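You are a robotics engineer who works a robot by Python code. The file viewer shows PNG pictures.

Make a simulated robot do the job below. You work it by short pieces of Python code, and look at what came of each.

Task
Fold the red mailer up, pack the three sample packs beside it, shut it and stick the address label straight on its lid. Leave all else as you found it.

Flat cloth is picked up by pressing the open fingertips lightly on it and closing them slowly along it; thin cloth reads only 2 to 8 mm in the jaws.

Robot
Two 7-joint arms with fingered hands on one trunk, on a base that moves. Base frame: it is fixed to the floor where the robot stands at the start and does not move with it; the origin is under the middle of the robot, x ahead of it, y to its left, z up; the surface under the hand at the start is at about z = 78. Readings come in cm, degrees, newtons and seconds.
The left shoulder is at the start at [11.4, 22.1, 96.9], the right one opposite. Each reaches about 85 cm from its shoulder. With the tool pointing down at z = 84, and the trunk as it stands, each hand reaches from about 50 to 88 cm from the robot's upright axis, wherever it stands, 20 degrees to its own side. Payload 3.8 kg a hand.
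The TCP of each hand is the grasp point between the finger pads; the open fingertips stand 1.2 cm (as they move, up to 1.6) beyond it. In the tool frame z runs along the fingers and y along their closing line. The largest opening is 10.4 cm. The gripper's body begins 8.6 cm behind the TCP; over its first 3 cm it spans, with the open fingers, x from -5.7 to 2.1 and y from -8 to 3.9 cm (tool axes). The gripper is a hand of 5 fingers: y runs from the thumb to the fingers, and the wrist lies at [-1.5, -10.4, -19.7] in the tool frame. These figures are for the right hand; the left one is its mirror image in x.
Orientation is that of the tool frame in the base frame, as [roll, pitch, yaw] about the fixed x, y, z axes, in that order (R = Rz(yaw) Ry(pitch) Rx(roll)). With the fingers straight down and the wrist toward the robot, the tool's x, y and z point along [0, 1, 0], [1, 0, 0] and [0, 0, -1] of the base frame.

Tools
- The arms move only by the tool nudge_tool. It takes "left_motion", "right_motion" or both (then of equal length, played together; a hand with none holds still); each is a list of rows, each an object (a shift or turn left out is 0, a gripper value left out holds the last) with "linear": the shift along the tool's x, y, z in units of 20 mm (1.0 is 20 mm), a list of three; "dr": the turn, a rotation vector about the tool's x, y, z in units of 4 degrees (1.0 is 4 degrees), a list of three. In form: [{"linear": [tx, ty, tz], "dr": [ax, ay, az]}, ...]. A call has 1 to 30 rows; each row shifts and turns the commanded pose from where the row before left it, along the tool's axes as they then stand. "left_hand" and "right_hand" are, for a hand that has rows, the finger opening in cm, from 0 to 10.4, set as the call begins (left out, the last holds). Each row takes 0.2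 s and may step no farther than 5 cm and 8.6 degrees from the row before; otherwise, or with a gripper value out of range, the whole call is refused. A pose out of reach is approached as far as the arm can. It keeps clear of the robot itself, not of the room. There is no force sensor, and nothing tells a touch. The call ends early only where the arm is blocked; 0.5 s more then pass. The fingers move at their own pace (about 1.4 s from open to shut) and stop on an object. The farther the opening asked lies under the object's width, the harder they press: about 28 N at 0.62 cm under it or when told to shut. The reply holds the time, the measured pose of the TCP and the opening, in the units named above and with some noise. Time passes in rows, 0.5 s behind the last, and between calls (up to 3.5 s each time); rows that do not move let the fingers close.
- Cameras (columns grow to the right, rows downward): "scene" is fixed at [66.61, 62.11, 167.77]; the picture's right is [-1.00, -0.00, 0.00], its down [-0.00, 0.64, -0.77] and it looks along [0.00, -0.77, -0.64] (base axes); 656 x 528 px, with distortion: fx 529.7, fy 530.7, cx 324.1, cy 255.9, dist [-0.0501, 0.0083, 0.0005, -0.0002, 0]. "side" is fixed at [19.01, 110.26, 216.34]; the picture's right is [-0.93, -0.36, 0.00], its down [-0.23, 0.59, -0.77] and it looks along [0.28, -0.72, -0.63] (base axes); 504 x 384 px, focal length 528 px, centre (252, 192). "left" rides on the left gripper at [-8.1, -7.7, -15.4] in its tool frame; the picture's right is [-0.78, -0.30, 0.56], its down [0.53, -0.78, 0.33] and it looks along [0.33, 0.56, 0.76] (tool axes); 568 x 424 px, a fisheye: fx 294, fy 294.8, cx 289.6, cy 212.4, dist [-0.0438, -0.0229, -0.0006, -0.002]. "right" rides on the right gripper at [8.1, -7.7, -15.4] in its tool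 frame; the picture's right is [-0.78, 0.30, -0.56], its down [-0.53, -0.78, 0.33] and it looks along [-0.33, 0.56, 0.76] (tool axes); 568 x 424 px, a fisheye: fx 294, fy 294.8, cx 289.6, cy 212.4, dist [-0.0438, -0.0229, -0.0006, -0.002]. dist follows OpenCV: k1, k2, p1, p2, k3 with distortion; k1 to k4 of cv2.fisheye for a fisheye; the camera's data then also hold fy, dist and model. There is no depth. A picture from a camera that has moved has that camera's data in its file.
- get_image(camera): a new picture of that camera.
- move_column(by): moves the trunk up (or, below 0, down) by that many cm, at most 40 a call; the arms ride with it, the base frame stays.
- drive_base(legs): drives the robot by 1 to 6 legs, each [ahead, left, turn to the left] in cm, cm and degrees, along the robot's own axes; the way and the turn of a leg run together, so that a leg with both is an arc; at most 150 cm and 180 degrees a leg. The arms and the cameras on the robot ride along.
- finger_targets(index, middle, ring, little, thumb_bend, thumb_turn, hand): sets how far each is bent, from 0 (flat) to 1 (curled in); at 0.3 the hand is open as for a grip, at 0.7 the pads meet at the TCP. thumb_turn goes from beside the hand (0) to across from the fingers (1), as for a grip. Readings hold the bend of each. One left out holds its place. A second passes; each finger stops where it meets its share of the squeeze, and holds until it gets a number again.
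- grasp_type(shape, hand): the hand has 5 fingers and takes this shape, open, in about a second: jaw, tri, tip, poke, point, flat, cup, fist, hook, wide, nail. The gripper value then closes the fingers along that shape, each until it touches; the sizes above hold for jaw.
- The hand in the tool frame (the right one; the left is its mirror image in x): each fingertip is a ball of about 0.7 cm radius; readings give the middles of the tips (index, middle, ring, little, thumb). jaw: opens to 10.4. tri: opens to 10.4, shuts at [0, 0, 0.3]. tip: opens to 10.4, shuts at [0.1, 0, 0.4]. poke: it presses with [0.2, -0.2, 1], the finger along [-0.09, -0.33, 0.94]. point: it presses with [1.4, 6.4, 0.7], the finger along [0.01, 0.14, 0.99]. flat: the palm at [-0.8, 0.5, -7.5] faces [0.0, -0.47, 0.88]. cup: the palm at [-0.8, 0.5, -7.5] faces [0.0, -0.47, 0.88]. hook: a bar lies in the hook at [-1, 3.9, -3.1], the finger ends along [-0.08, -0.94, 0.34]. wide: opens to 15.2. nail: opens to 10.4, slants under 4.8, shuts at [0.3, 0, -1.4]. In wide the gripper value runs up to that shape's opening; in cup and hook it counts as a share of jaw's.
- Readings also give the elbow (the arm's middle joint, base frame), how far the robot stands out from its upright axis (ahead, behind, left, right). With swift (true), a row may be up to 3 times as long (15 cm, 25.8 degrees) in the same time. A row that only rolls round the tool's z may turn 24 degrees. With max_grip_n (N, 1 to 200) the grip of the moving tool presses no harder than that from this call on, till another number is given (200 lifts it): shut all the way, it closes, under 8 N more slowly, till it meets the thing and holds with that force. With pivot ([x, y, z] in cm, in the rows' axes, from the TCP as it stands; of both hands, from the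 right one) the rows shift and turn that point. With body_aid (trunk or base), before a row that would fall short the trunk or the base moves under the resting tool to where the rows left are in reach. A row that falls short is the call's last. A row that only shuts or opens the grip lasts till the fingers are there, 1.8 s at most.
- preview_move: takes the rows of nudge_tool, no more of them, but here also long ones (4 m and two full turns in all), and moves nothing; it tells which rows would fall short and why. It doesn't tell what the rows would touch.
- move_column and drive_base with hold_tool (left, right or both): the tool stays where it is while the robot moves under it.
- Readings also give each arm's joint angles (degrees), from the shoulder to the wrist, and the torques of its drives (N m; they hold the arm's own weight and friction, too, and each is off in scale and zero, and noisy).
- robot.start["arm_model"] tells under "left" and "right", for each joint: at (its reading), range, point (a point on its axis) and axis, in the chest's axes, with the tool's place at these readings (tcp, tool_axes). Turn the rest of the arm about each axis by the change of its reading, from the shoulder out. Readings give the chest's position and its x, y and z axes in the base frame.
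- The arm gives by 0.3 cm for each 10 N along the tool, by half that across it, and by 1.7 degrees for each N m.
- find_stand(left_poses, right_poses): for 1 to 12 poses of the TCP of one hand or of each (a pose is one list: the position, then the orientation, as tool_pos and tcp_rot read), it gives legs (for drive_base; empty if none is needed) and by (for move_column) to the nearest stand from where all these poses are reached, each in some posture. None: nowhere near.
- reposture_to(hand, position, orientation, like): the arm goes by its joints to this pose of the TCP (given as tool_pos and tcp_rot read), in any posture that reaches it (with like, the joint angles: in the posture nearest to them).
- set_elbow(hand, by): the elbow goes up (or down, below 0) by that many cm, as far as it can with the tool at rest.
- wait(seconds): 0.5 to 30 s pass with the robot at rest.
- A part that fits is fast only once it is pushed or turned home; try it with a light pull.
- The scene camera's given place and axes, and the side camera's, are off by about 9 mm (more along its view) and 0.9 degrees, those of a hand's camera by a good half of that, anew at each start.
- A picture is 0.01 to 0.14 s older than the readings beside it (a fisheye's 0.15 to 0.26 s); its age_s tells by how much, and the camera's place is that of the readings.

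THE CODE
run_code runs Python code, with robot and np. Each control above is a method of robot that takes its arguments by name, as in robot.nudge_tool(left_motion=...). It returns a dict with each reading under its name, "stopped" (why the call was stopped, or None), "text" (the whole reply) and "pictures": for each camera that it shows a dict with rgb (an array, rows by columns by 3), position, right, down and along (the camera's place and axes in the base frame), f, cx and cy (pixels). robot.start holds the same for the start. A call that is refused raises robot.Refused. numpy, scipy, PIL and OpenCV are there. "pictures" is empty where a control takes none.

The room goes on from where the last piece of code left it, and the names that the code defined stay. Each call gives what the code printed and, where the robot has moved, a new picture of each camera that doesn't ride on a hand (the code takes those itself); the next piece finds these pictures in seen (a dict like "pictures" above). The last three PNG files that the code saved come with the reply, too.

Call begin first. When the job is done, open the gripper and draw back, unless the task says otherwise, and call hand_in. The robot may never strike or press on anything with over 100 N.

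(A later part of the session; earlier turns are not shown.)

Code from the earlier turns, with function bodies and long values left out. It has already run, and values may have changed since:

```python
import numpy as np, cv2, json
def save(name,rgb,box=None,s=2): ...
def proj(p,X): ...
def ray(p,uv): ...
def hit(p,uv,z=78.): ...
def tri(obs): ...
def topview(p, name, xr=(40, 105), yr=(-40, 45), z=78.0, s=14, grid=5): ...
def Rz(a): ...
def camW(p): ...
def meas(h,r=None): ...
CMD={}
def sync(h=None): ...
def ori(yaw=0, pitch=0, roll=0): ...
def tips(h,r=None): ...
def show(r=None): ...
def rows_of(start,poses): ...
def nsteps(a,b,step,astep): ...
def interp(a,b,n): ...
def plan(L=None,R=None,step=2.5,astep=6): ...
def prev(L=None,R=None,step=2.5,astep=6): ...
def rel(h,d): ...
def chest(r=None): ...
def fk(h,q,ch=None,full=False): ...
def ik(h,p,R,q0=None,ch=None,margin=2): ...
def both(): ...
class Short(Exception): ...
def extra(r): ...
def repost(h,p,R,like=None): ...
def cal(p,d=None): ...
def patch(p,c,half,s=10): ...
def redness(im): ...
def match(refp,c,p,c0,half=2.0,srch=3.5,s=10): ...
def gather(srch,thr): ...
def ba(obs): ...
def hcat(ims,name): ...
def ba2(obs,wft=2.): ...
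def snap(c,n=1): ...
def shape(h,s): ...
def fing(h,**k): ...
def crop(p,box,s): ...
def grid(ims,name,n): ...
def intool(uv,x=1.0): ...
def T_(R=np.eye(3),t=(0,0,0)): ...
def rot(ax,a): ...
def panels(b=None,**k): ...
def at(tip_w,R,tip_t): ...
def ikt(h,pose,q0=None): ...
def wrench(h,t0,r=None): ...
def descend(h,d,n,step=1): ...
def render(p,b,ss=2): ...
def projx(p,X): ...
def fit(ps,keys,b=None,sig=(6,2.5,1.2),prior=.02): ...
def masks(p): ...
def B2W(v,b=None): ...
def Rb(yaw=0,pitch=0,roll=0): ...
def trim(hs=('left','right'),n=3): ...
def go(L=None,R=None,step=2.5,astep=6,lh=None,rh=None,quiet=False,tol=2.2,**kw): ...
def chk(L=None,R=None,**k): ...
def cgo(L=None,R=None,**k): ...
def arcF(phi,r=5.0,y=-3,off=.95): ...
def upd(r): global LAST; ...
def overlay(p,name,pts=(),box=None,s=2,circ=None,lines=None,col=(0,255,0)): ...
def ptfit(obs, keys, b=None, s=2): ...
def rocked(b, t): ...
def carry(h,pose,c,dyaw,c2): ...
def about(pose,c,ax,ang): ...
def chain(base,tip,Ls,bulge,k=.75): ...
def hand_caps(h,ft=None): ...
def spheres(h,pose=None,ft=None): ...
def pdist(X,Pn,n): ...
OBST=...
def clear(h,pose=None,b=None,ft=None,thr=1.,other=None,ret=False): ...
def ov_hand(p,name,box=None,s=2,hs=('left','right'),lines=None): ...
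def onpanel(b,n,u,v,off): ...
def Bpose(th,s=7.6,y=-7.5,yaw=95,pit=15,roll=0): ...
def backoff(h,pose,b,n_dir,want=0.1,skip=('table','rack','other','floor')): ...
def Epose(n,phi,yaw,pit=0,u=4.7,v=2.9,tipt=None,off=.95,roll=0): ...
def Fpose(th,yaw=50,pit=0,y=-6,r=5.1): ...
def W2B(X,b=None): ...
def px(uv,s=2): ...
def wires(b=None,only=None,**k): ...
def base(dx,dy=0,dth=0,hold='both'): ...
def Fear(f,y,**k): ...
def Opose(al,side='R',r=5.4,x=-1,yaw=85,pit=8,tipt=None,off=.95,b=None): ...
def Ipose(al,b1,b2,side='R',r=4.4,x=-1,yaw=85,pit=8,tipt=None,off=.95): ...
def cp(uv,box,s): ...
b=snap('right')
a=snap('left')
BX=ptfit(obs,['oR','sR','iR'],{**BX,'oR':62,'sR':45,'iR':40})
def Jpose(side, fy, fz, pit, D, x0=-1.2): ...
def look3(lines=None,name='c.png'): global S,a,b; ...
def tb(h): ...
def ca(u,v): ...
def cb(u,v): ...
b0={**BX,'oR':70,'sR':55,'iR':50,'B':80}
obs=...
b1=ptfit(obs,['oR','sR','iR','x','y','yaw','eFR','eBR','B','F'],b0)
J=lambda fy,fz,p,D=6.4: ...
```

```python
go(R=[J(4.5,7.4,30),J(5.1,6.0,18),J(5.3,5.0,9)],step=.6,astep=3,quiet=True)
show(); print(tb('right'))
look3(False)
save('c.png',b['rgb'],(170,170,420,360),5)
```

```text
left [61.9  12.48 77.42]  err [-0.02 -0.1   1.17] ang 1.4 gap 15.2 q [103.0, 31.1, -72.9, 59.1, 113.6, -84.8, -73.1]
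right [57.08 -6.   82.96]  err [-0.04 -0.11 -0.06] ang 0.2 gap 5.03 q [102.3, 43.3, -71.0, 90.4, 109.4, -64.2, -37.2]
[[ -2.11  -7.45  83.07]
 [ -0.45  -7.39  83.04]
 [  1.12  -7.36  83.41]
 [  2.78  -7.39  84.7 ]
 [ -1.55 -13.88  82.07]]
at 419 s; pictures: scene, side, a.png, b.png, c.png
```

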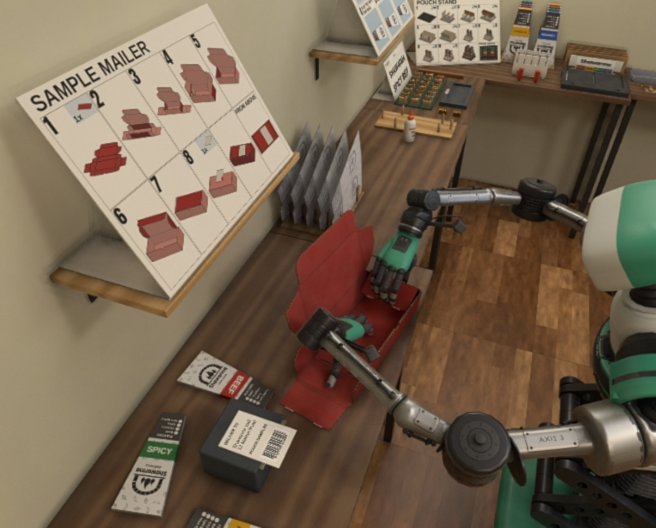

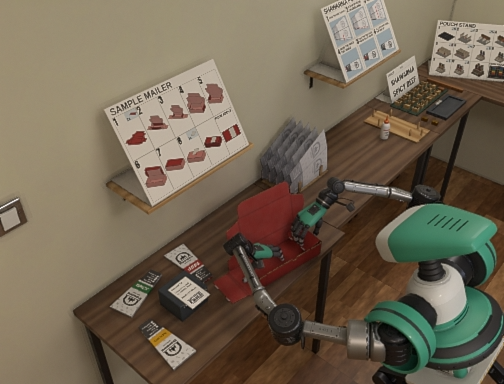

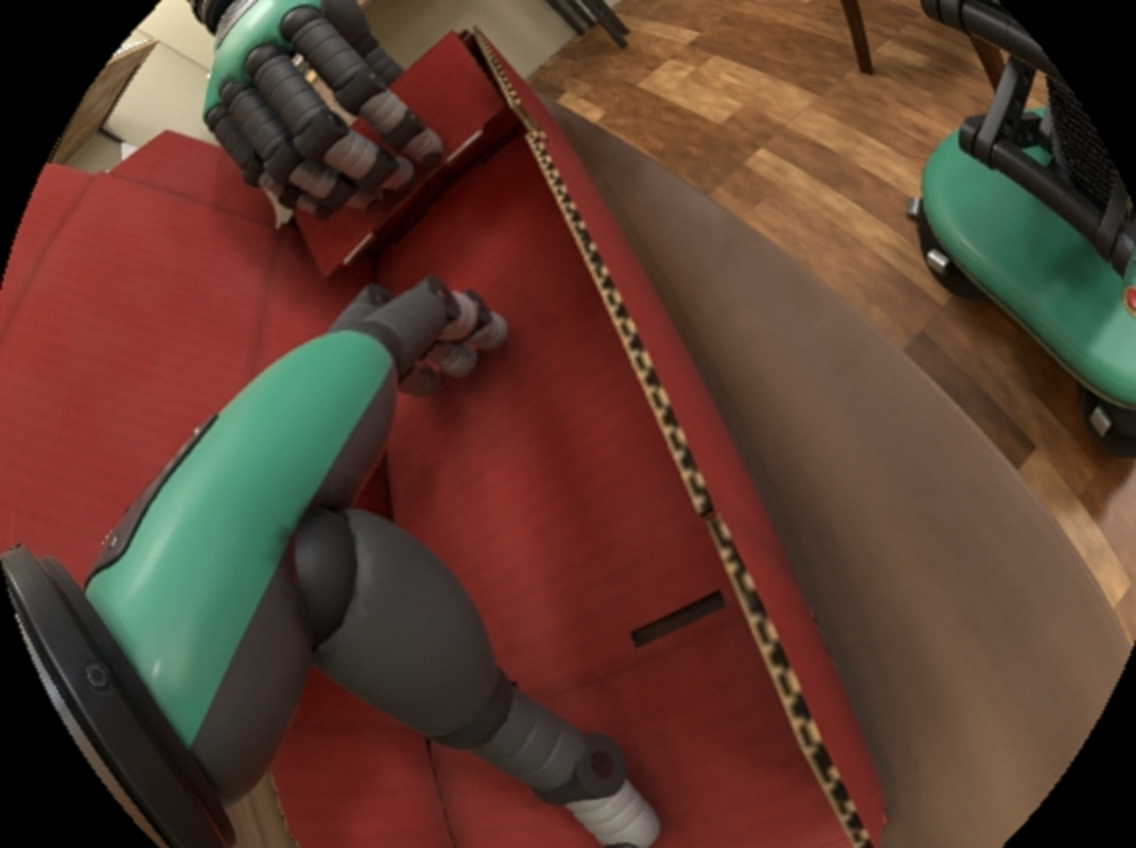

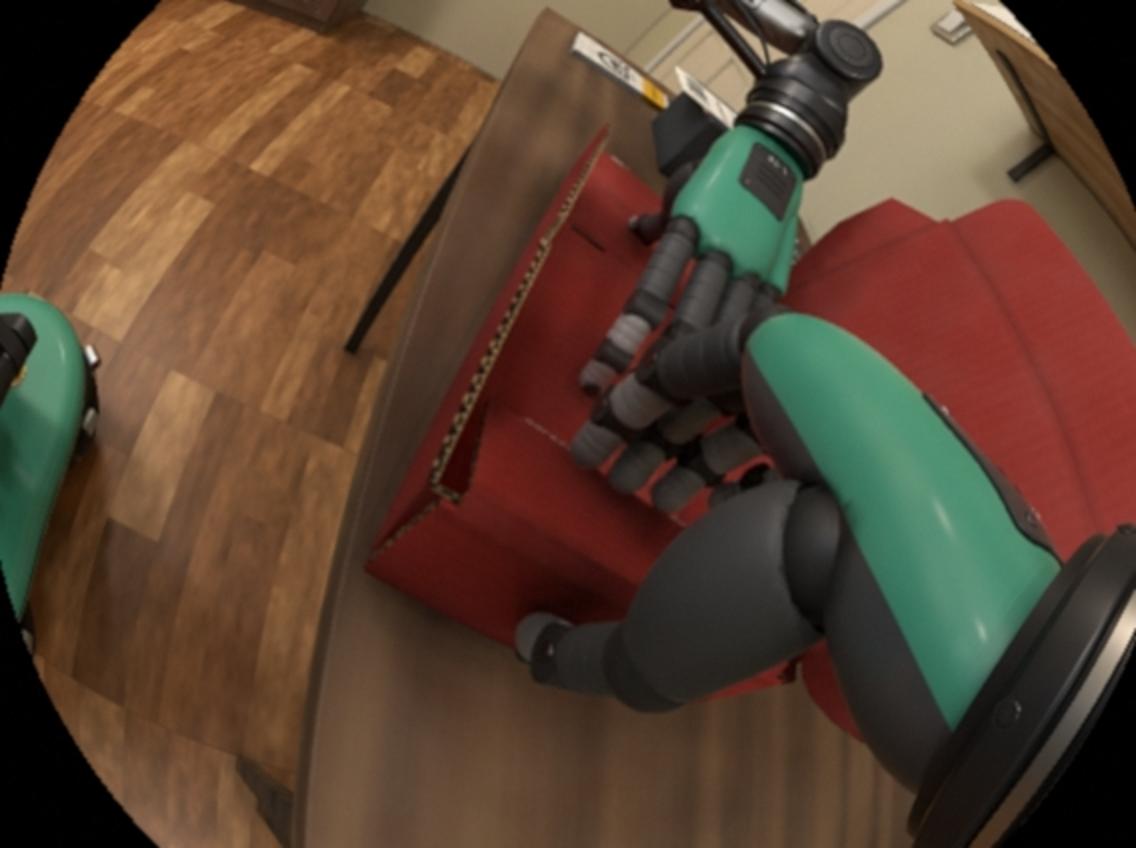

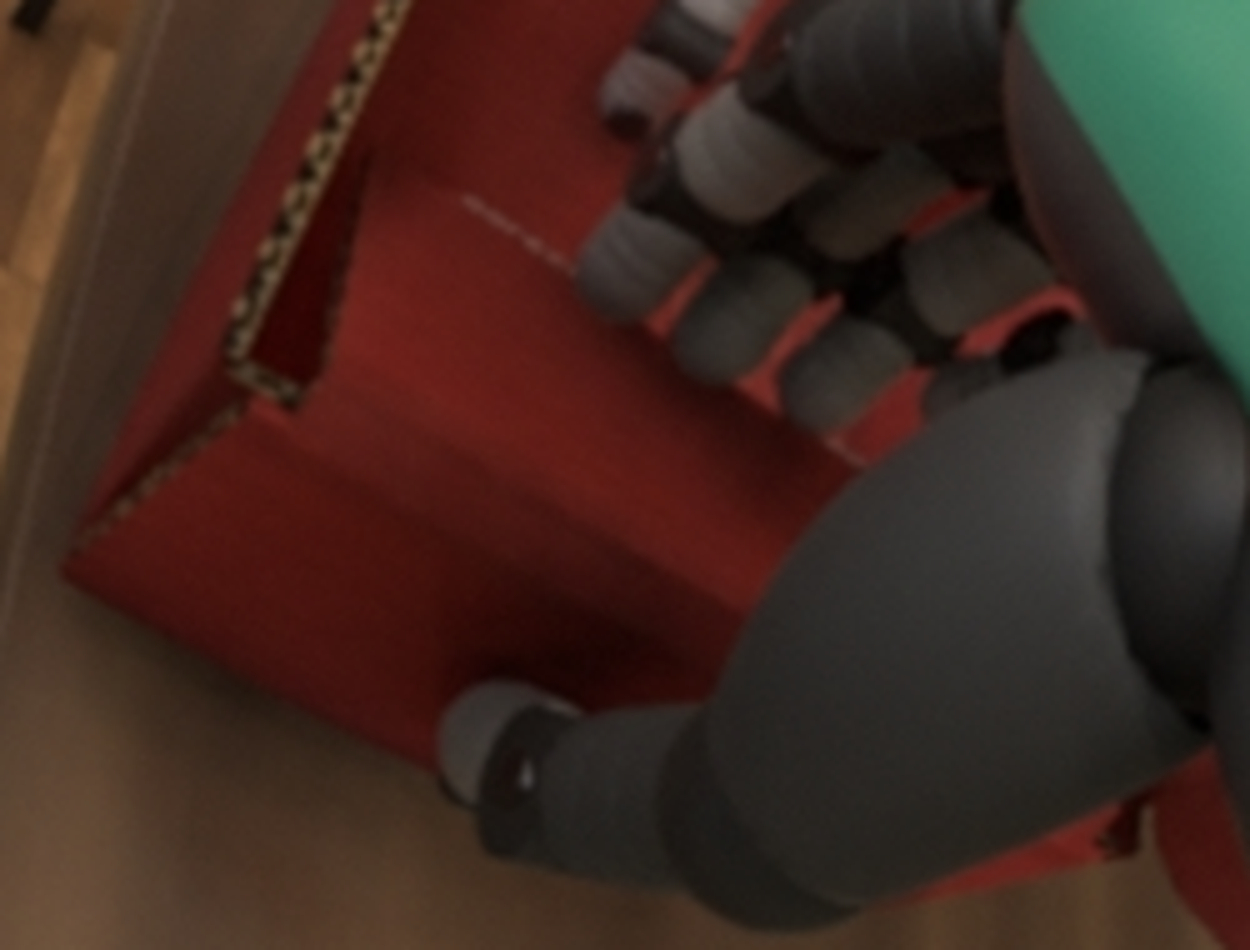

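```python
go(L=(B2W([-.5,8.5,78.6]),Rb(-88,0)),step=.6,quiet=True)
go(L=(B2W([-2.5,10.5,92]),Rb(-88,0)),step=2.5,quiet=True)
show(); print(tb('right'))
look3(False)
BX.update(oR=85,sR=60,iR=65)
def Tpose(xb,z=100.3,y=2,yaw=0,pit=20):
    return at(B2W([xb,y,z]),Rb(yaw,pit),[0,5.9,.3])
Pn=panels(BX); print(np.array([W2B(p) for p in Pn['tuck']]).round(1))
```

```text
left [60.23 14.98 92.07]  err [0.08 0.05 0.07] ang 0.2 gap 15.14 q [115.6, 31.9, -67.7, 58.1, 115.5, -98.8, -64.2]
right [57.13 -6.01 82.72]  err [ 0.01 -0.12 -0.3 ] ang 0.3 gap 5.0 q [102.1, 43.4, -71.0, 90.4, 109.4, -64.0, -37.3]
[[ -2.05  -7.46  82.84]
 [ -0.27  -7.43  82.83]
 [  1.17  -7.36  83.18]
 [  2.83  -7.38  84.47]
 [ -1.49 -13.87  81.82]]
[[ 10.6 -11.3  96.5]
 [ 11.7 -11.3 100.9]
 [ 11.9 -10.9 101.8]
 [ 12.1  -9.8 102.2]
 [ 12.1   9.8 102.2]
 [ 11.9  10.9 101.8]
 [ 11.7  11.3 100.9]
 [ 10.6  11.3  96.5]
 [ 10.6 -11.3  96.5]]
at 422 s; pictures: scene, side, a.png, b.png, c.png
```

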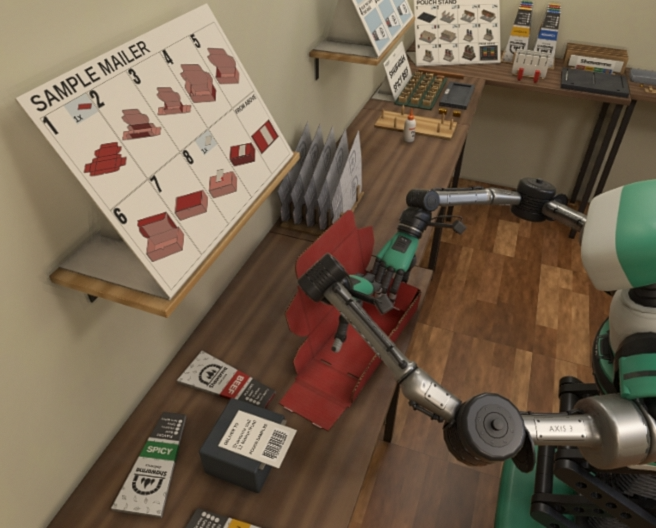

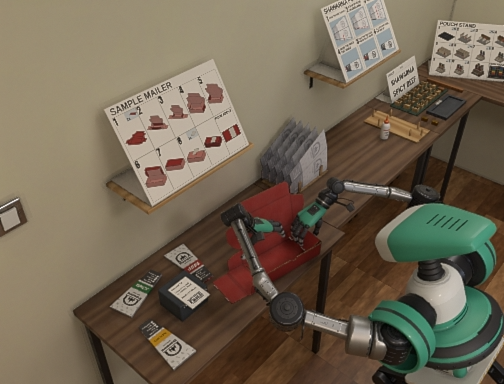

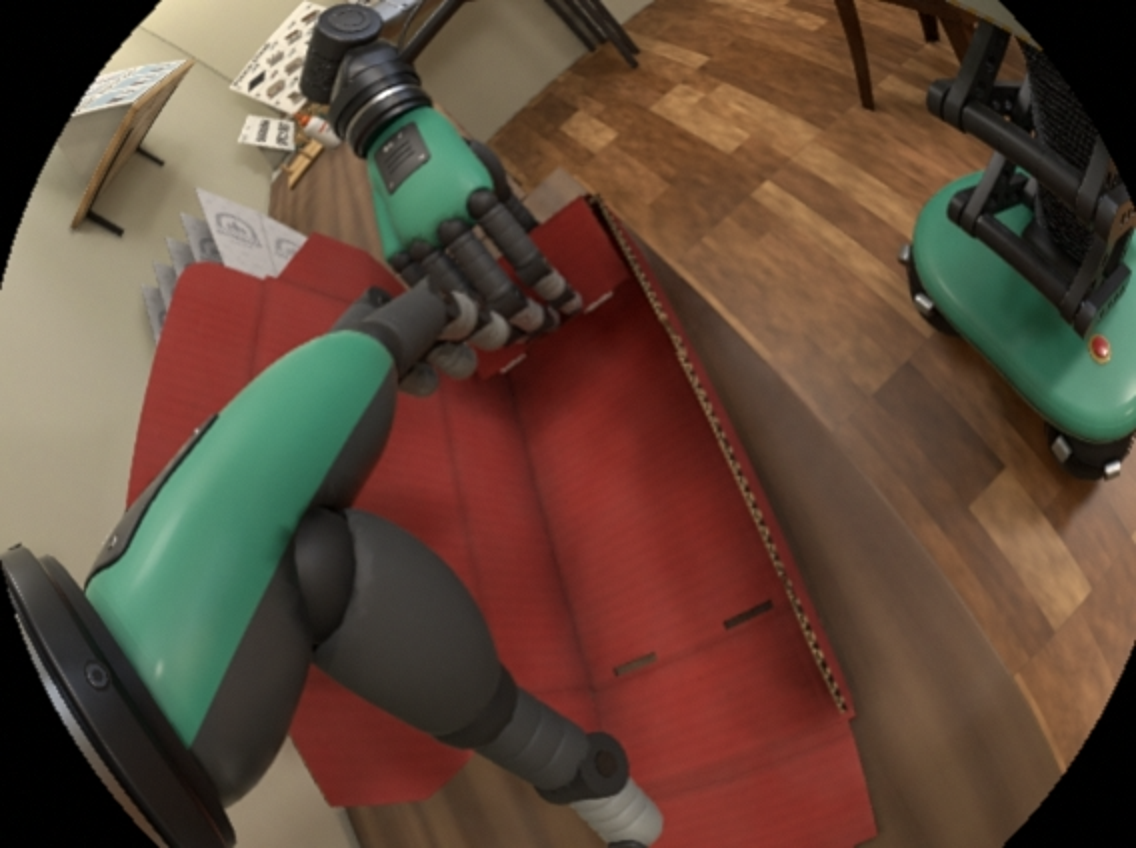

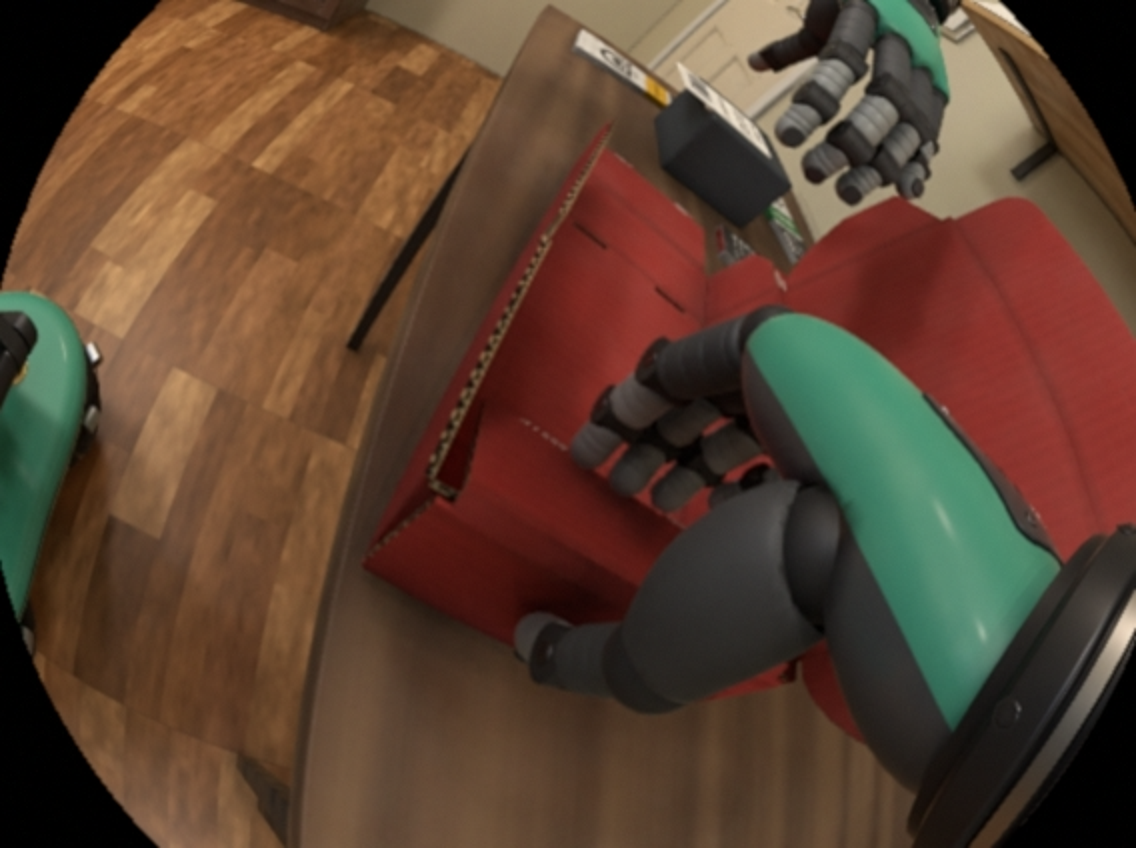

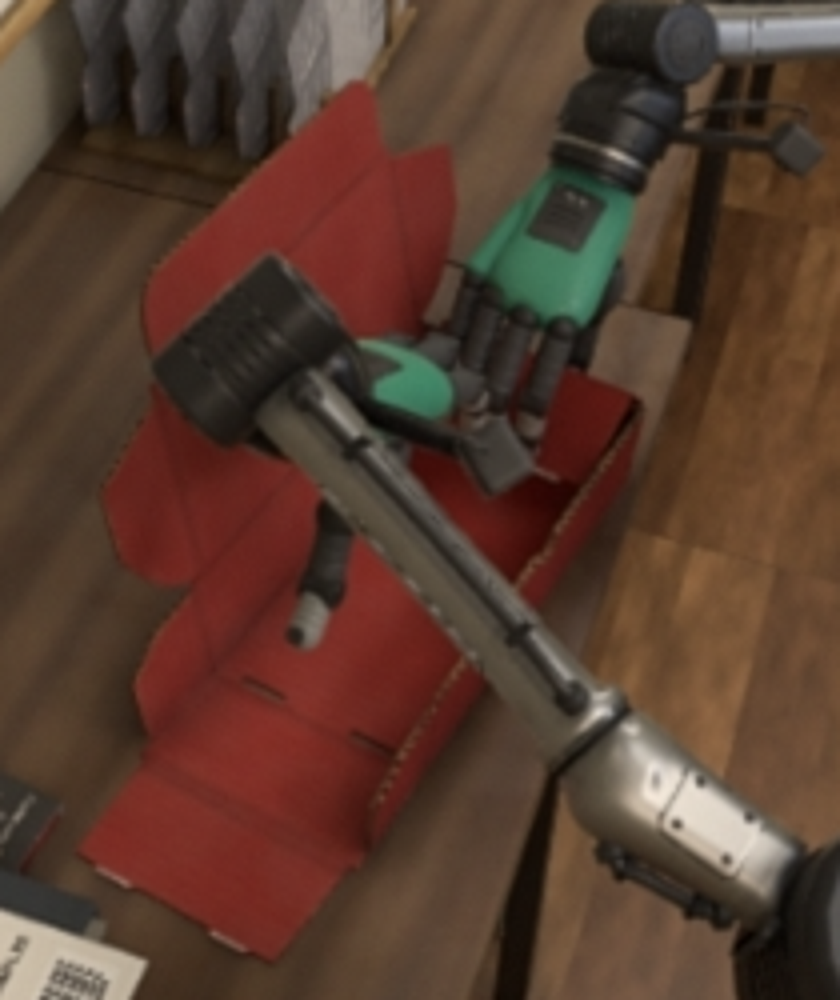

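```python
shape('left','jaw')
path=[(B2W([-4,10.5,100]),Rb(-88,0)),Tpose(2,106,5,-45,25),Tpose(5,105.5,2,0,30),Tpose(14.3,105,2,0,30),Tpose(14.3,100.3,2,0,30),Tpose(6,100.3,2,0,30)]
prev(L=path)
for p in path: print(clear('left',p))
```

```text
every row is in reach
left fingertips at the last pose, as now bent (base frame): [[64.1, -19.3, 100.5], [65.2, -18.0, 100.6], [66.1, -16.5, 101.1], [65.7, -14.5, 102.5], [55.4, -13.5, 94.5]]
{}
{}
{}
{'shelf': (-0.0, 'lit2')}
{'tuck': (0.0, 'idx2')}
{}
at 423 s; pictures: scene, side
```

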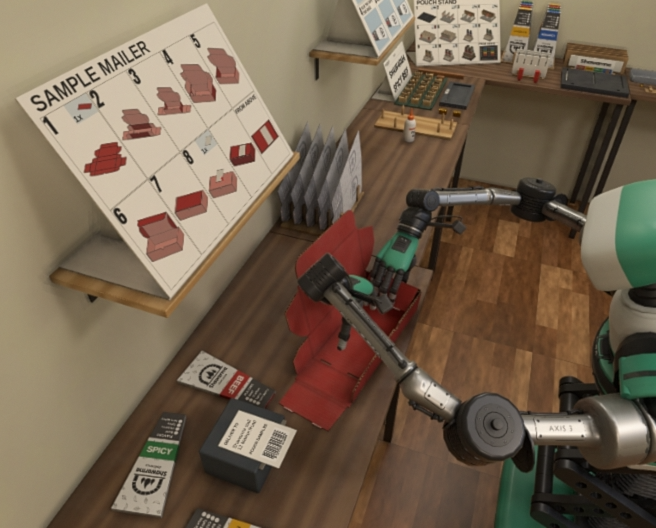

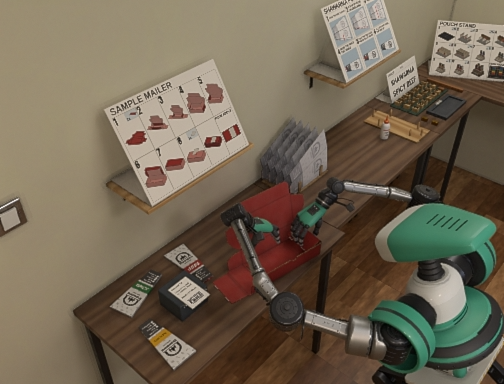

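```python
print(OBST)
path=[(B2W([-4,10.5,100]),Rb(-88,0)),Tpose(2,106,5,-45,25),Tpose(6,104.2,0,0,35)]
for p in [Tpose(14.3,103.8,-1,0,35),Tpose(14.3,100.5,-1,0,35),Tpose(6,100.5,-1,0,35)]: print(clear('left',p))
go(L=path,quiet=True); show(); print(tb('left'))
look3(wires(BX,['lid','tuck','wL','wR','B']))
```

```text
{'rack': ((79, -52, 78), (97, -26, 101)), 'labelbox': ((66, 34, 78), (82, 49, 86)), 'table': ((51.1, -60, 74), (97, 70, 78)), 'shelf': ((74, 2, 110), (97, 46, 145)), 'wall': ((97, -60, 0), (110, 70, 200))}
{'shelf': (1.7, 'lit2')}
{'tuck': (-0.1, 'idx2')}
{}
left [ 61.59   4.1  101.09]  err [0.01 0.14 0.03] ang 0.2 gap 10.1 q [124.4, 41.2, -78.9, 113.3, 41.8, -70.7, 68.1]
right [57.15 -6.02 82.72]  err [ 0.03 -0.12 -0.3 ] ang 0.3 gap 5.05 q [102.1, 43.4, -71.0, 90.4, 109.4, -64.1, -37.3]
[[  5.87  -0.39 104.26]
 [  6.07   1.29 104.26]
 [  5.91   2.9  104.53]
 [  4.5    4.47 105.9 ]
 [ -3.86   0.1   97.51]]
at 428 s; pictures: scene, side, a.png, b.png, c.png
```

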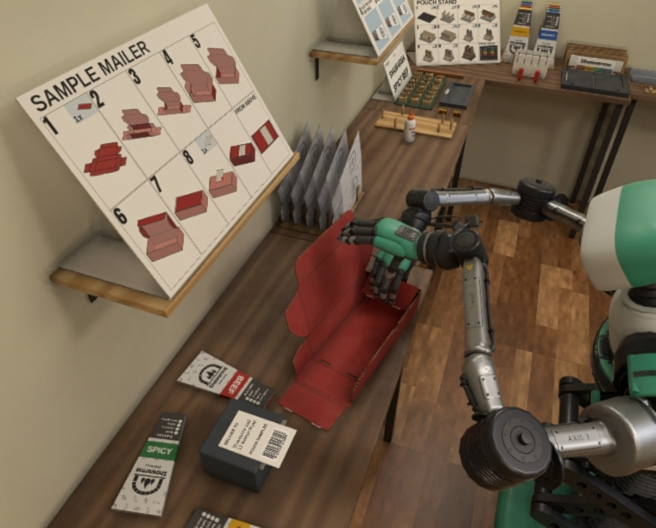

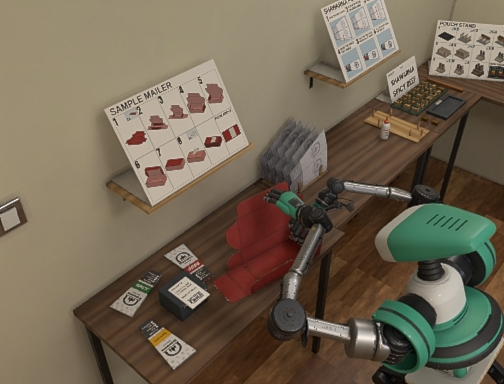

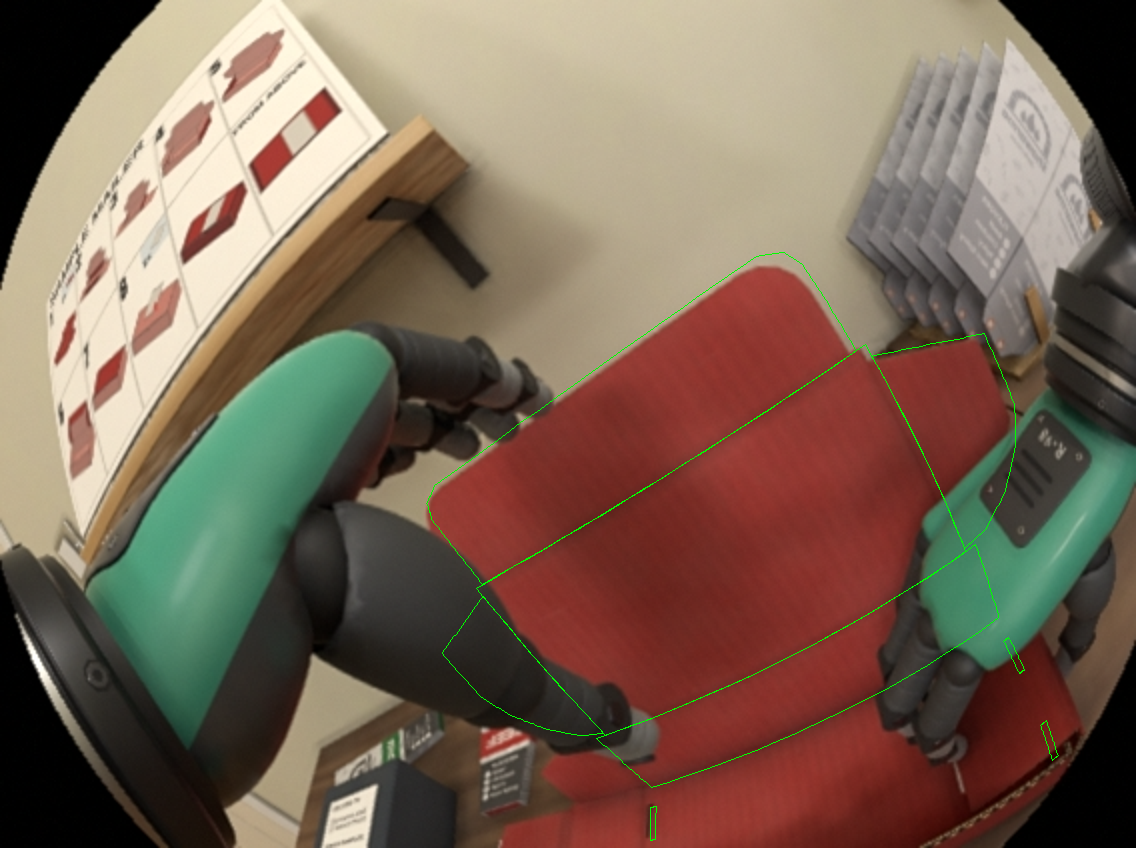

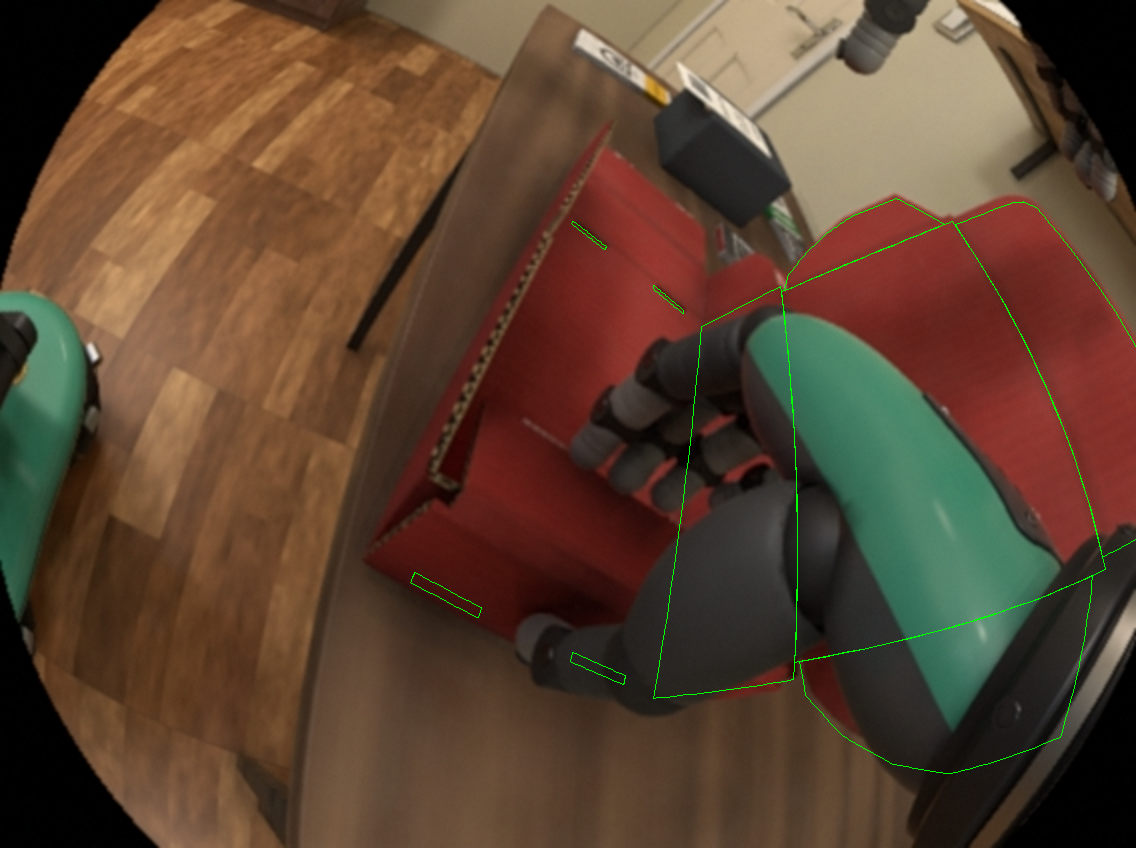

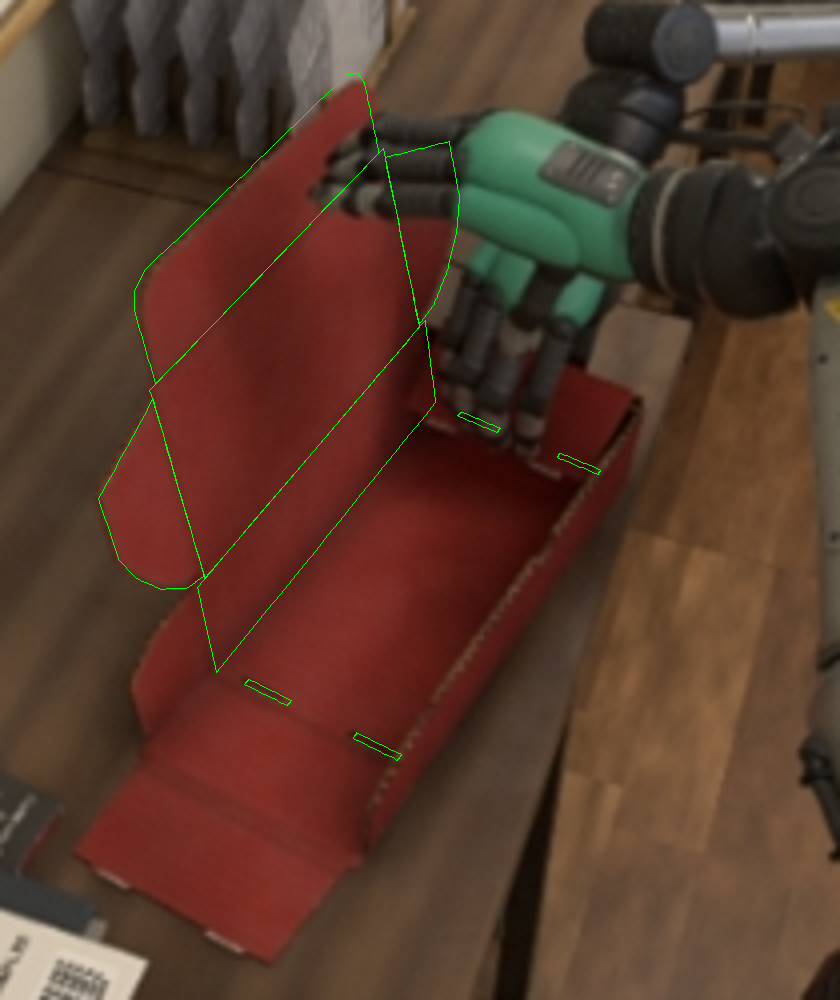

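```python
P=[Tpose(13.8,103.7,-.5,0,32),Tpose(14,100.6,-.5,0,28),Tpose(11,100.6,-.5,0,22),Tpose(7.8,100.8,-.5,0,18)]
for p in P: print(clear('left',p))
go(L=P[:2],step=1.5,quiet=True)
go(L=P[2:],step=.7,quiet=True); show(); print(tb('left'))
look3(wires(BX,['lid','tuck','wL','wR','B','F'],B=87,lid=1,tuck=1))
```

```text
{'shelf': (2.0, 'lit2')}
{'tuck': (-0.2, 'lit3')}
{'tuck': (-0.4, 'mid3')}
{}
left [62.83  3.23 99.34]  err [ 0.27 -0.03  0.08] ang 0.2 gap 10.1 q [126.2, 33.2, -78.0, 98.0, 60.1, -75.8, 56.3]
right [57.14 -6.02 82.72]  err [ 0.02 -0.13 -0.3 ] ang 0.3 gap 5.05 q [102.5, 43.5, -71.9, 90.3, 109.9, -63.5, -37.6]
[[  8.06  -1.07 101.  ]
 [  8.16   0.67 100.87]
 [  8.09   2.28 101.17]
 [  7.15   3.85 102.9 ]
 [ -3.32  -0.52  97.34]]
at 432 s; pictures: scene, side, a.png, b.png, c.png
```

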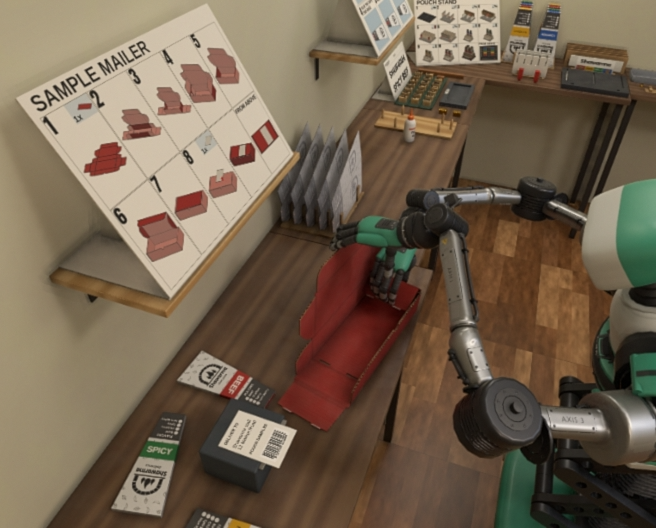

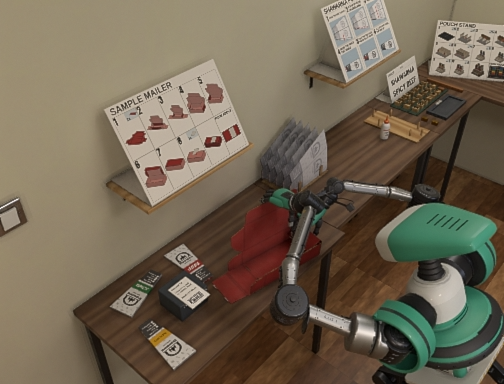

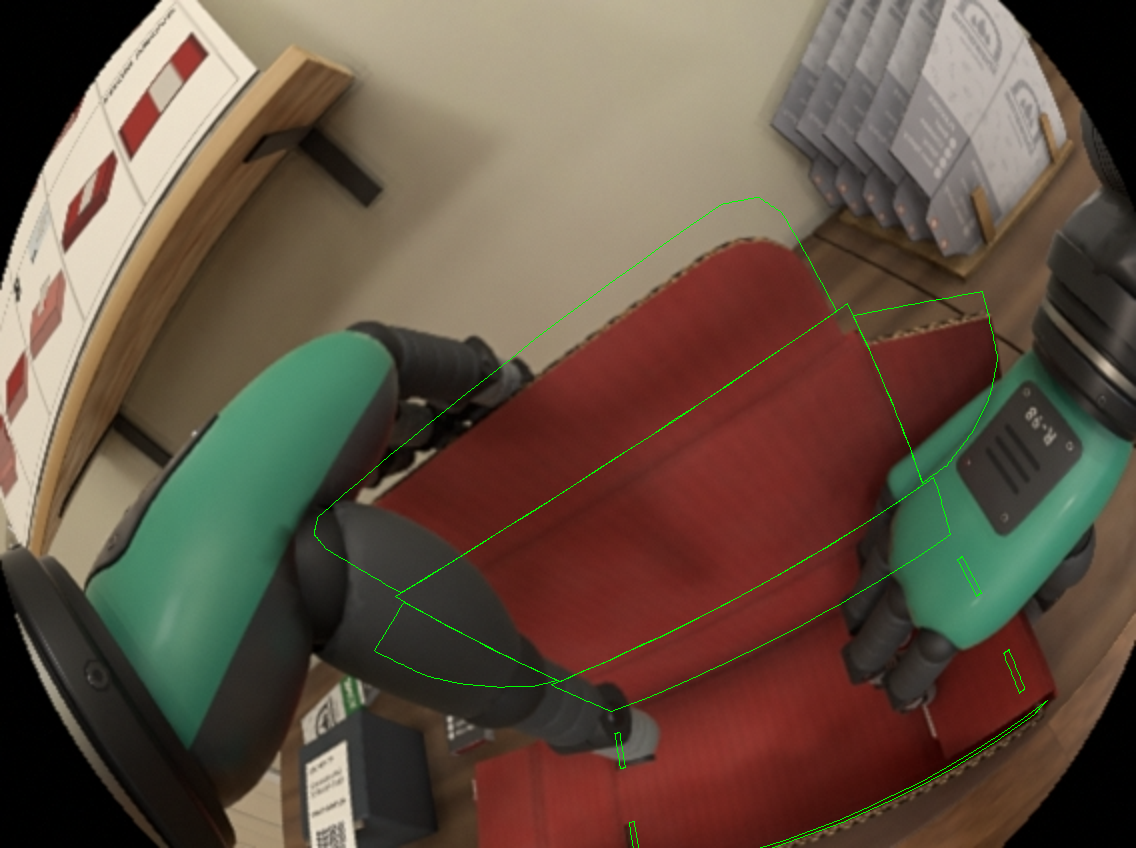

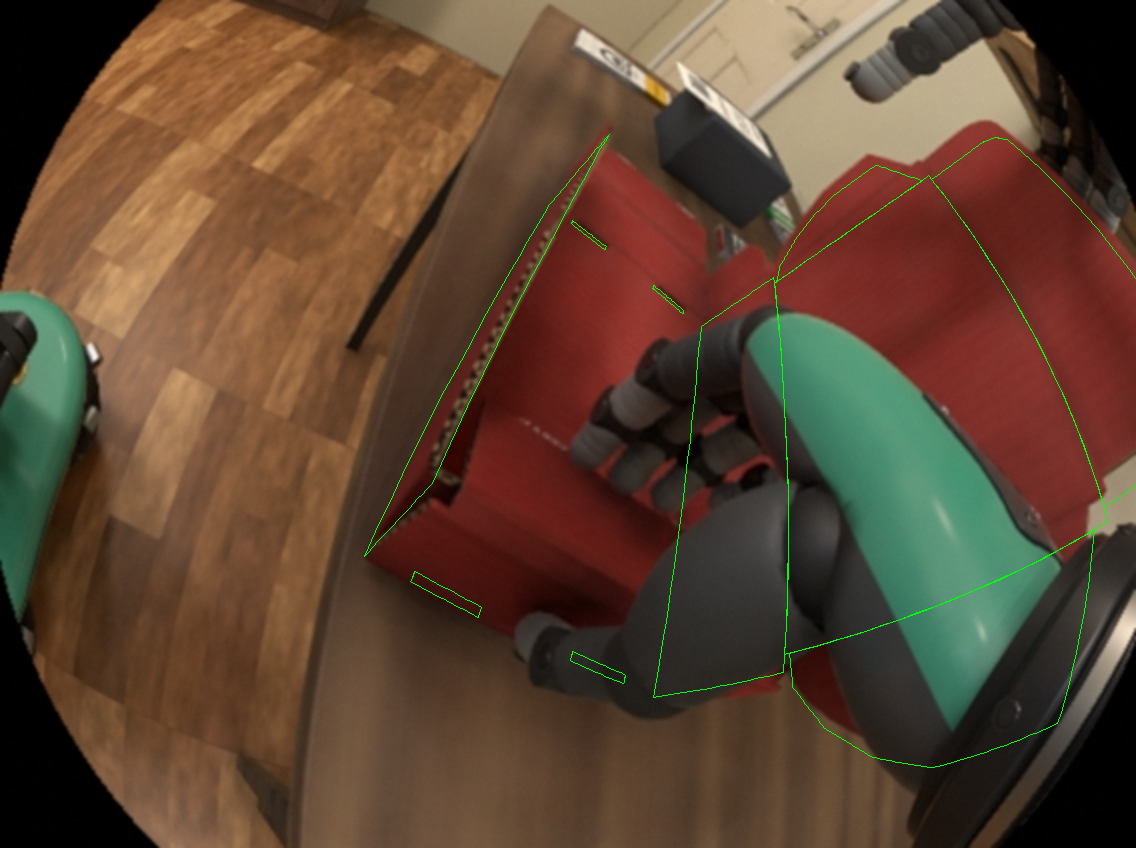

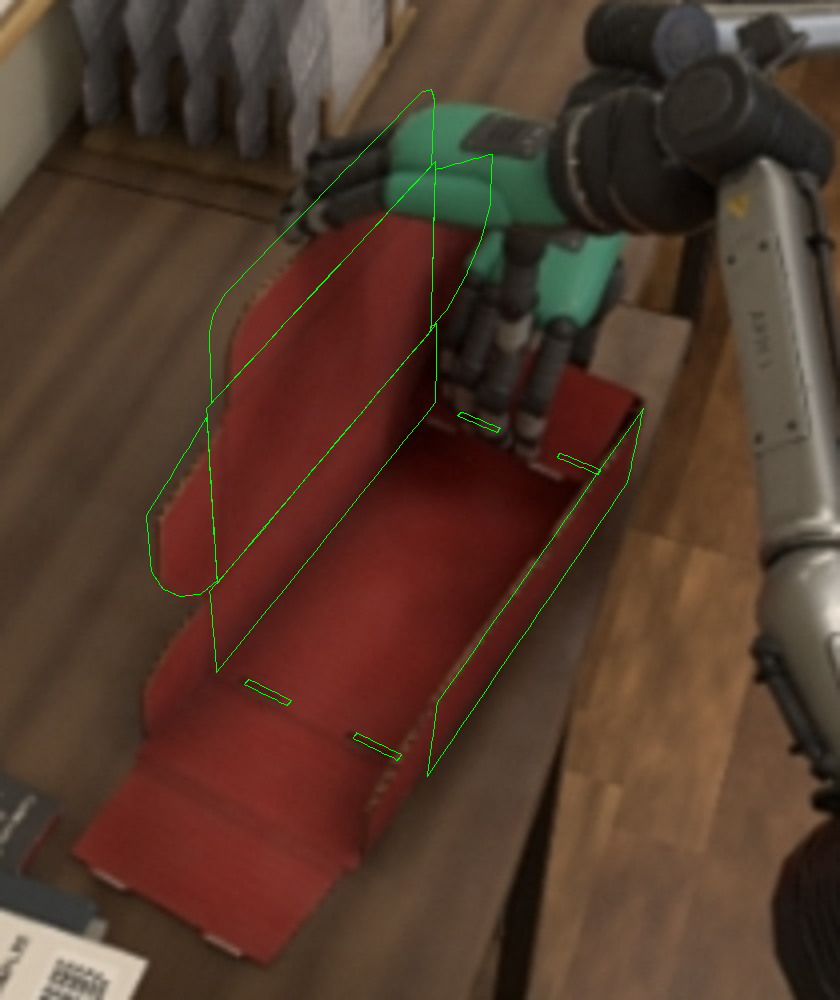

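```python
go(L=Tpose(7.0,100.8,-.5,0,18),step=.5,quiet=True)
go(R=J(4.9,4.2,3,6.0),step=.4,astep=3,quiet=True); print(tb('right')); show()
go(R=CMD['right'],rh=4.0,quiet=True); robot.wait(seconds=.5); print(tb('right'))
go(R=J(4.1,3.4,-3,5.3),step=.4,astep=3,quiet=True); print(tb('right')); show()
go(R=CMD['right'],rh=3.0,quiet=True); robot.wait(seconds=.5); print(tb('right')); show()
look3(False)
save('a.png',b['rgb'],(170,170,420,360),5)
```

```text
[[ -2.13  -7.61  82.37]
 [ -0.46  -7.65  82.38]
 [  1.12  -7.54  82.62]
 [  2.78  -7.43  83.9 ]
 [ -1.55 -14.16  81.99]]
left [61.96  3.19 99.2 ]  err [ 0.18 -0.22 -0.06] ang 0.2 gap 10.39 q [126.2, 34.1, -77.7, 100.0, 60.2, -76.7, 57.1]
right [57.04 -6.21 82.53]  err [-0.05 -0.12 -0.04] ang 0.0 gap 5.04 q [105.4, 41.0, -74.1, 88.9, 106.8, -67.9, -34.4]
[[ -2.13  -8.16  82.12]
 [ -0.46  -8.14  82.15]
 [  1.11  -8.49  82.5 ]
 [  2.6   -8.26  83.73]
 [ -1.68 -13.34  81.92]]
[[ -2.09  -8.74  81.9 ]
 [ -0.41  -8.39  81.88]
 [  1.28  -8.9   82.31]
 [  2.73  -8.9   83.42]
 [ -1.49 -13.81  82.07]]
left [61.93  3.23 99.2 ]  err [ 0.15 -0.18 -0.06] ang 0.3 gap 10.09 q [126.2, 34.1, -77.7, 99.9, 60.2, -76.6, 57.1]
right [56.98 -6.46 82.4 ]  err [-0.02  0.02  0.33] ang 0.5 gap 3.45 q [107.9, 38.6, -75.8, 87.3, 104.4, -72.0, -32.2]
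[[ -2.1   -8.76  81.91]
 [ -0.42  -8.41  81.89]
 [  1.27  -8.92  82.31]
 [  2.72  -8.93  83.42]
 [ -1.49 -13.73  82.2 ]]
left [61.93  3.22 99.25]  err [ 0.16 -0.19 -0.01] ang 0.3 gap 10.06 q [126.2, 34.1, -77.7, 99.9, 60.2, -76.7, 57.0]
right [56.97 -6.49 82.39]  err [-0.03 -0.    0.32] ang 0.8 gap 3.67 q [107.9, 38.6, -75.8, 87.4, 104.4, -71.9, -32.3]
at 438 s; pictures: scene, side, b.png, c.png, a.png
```

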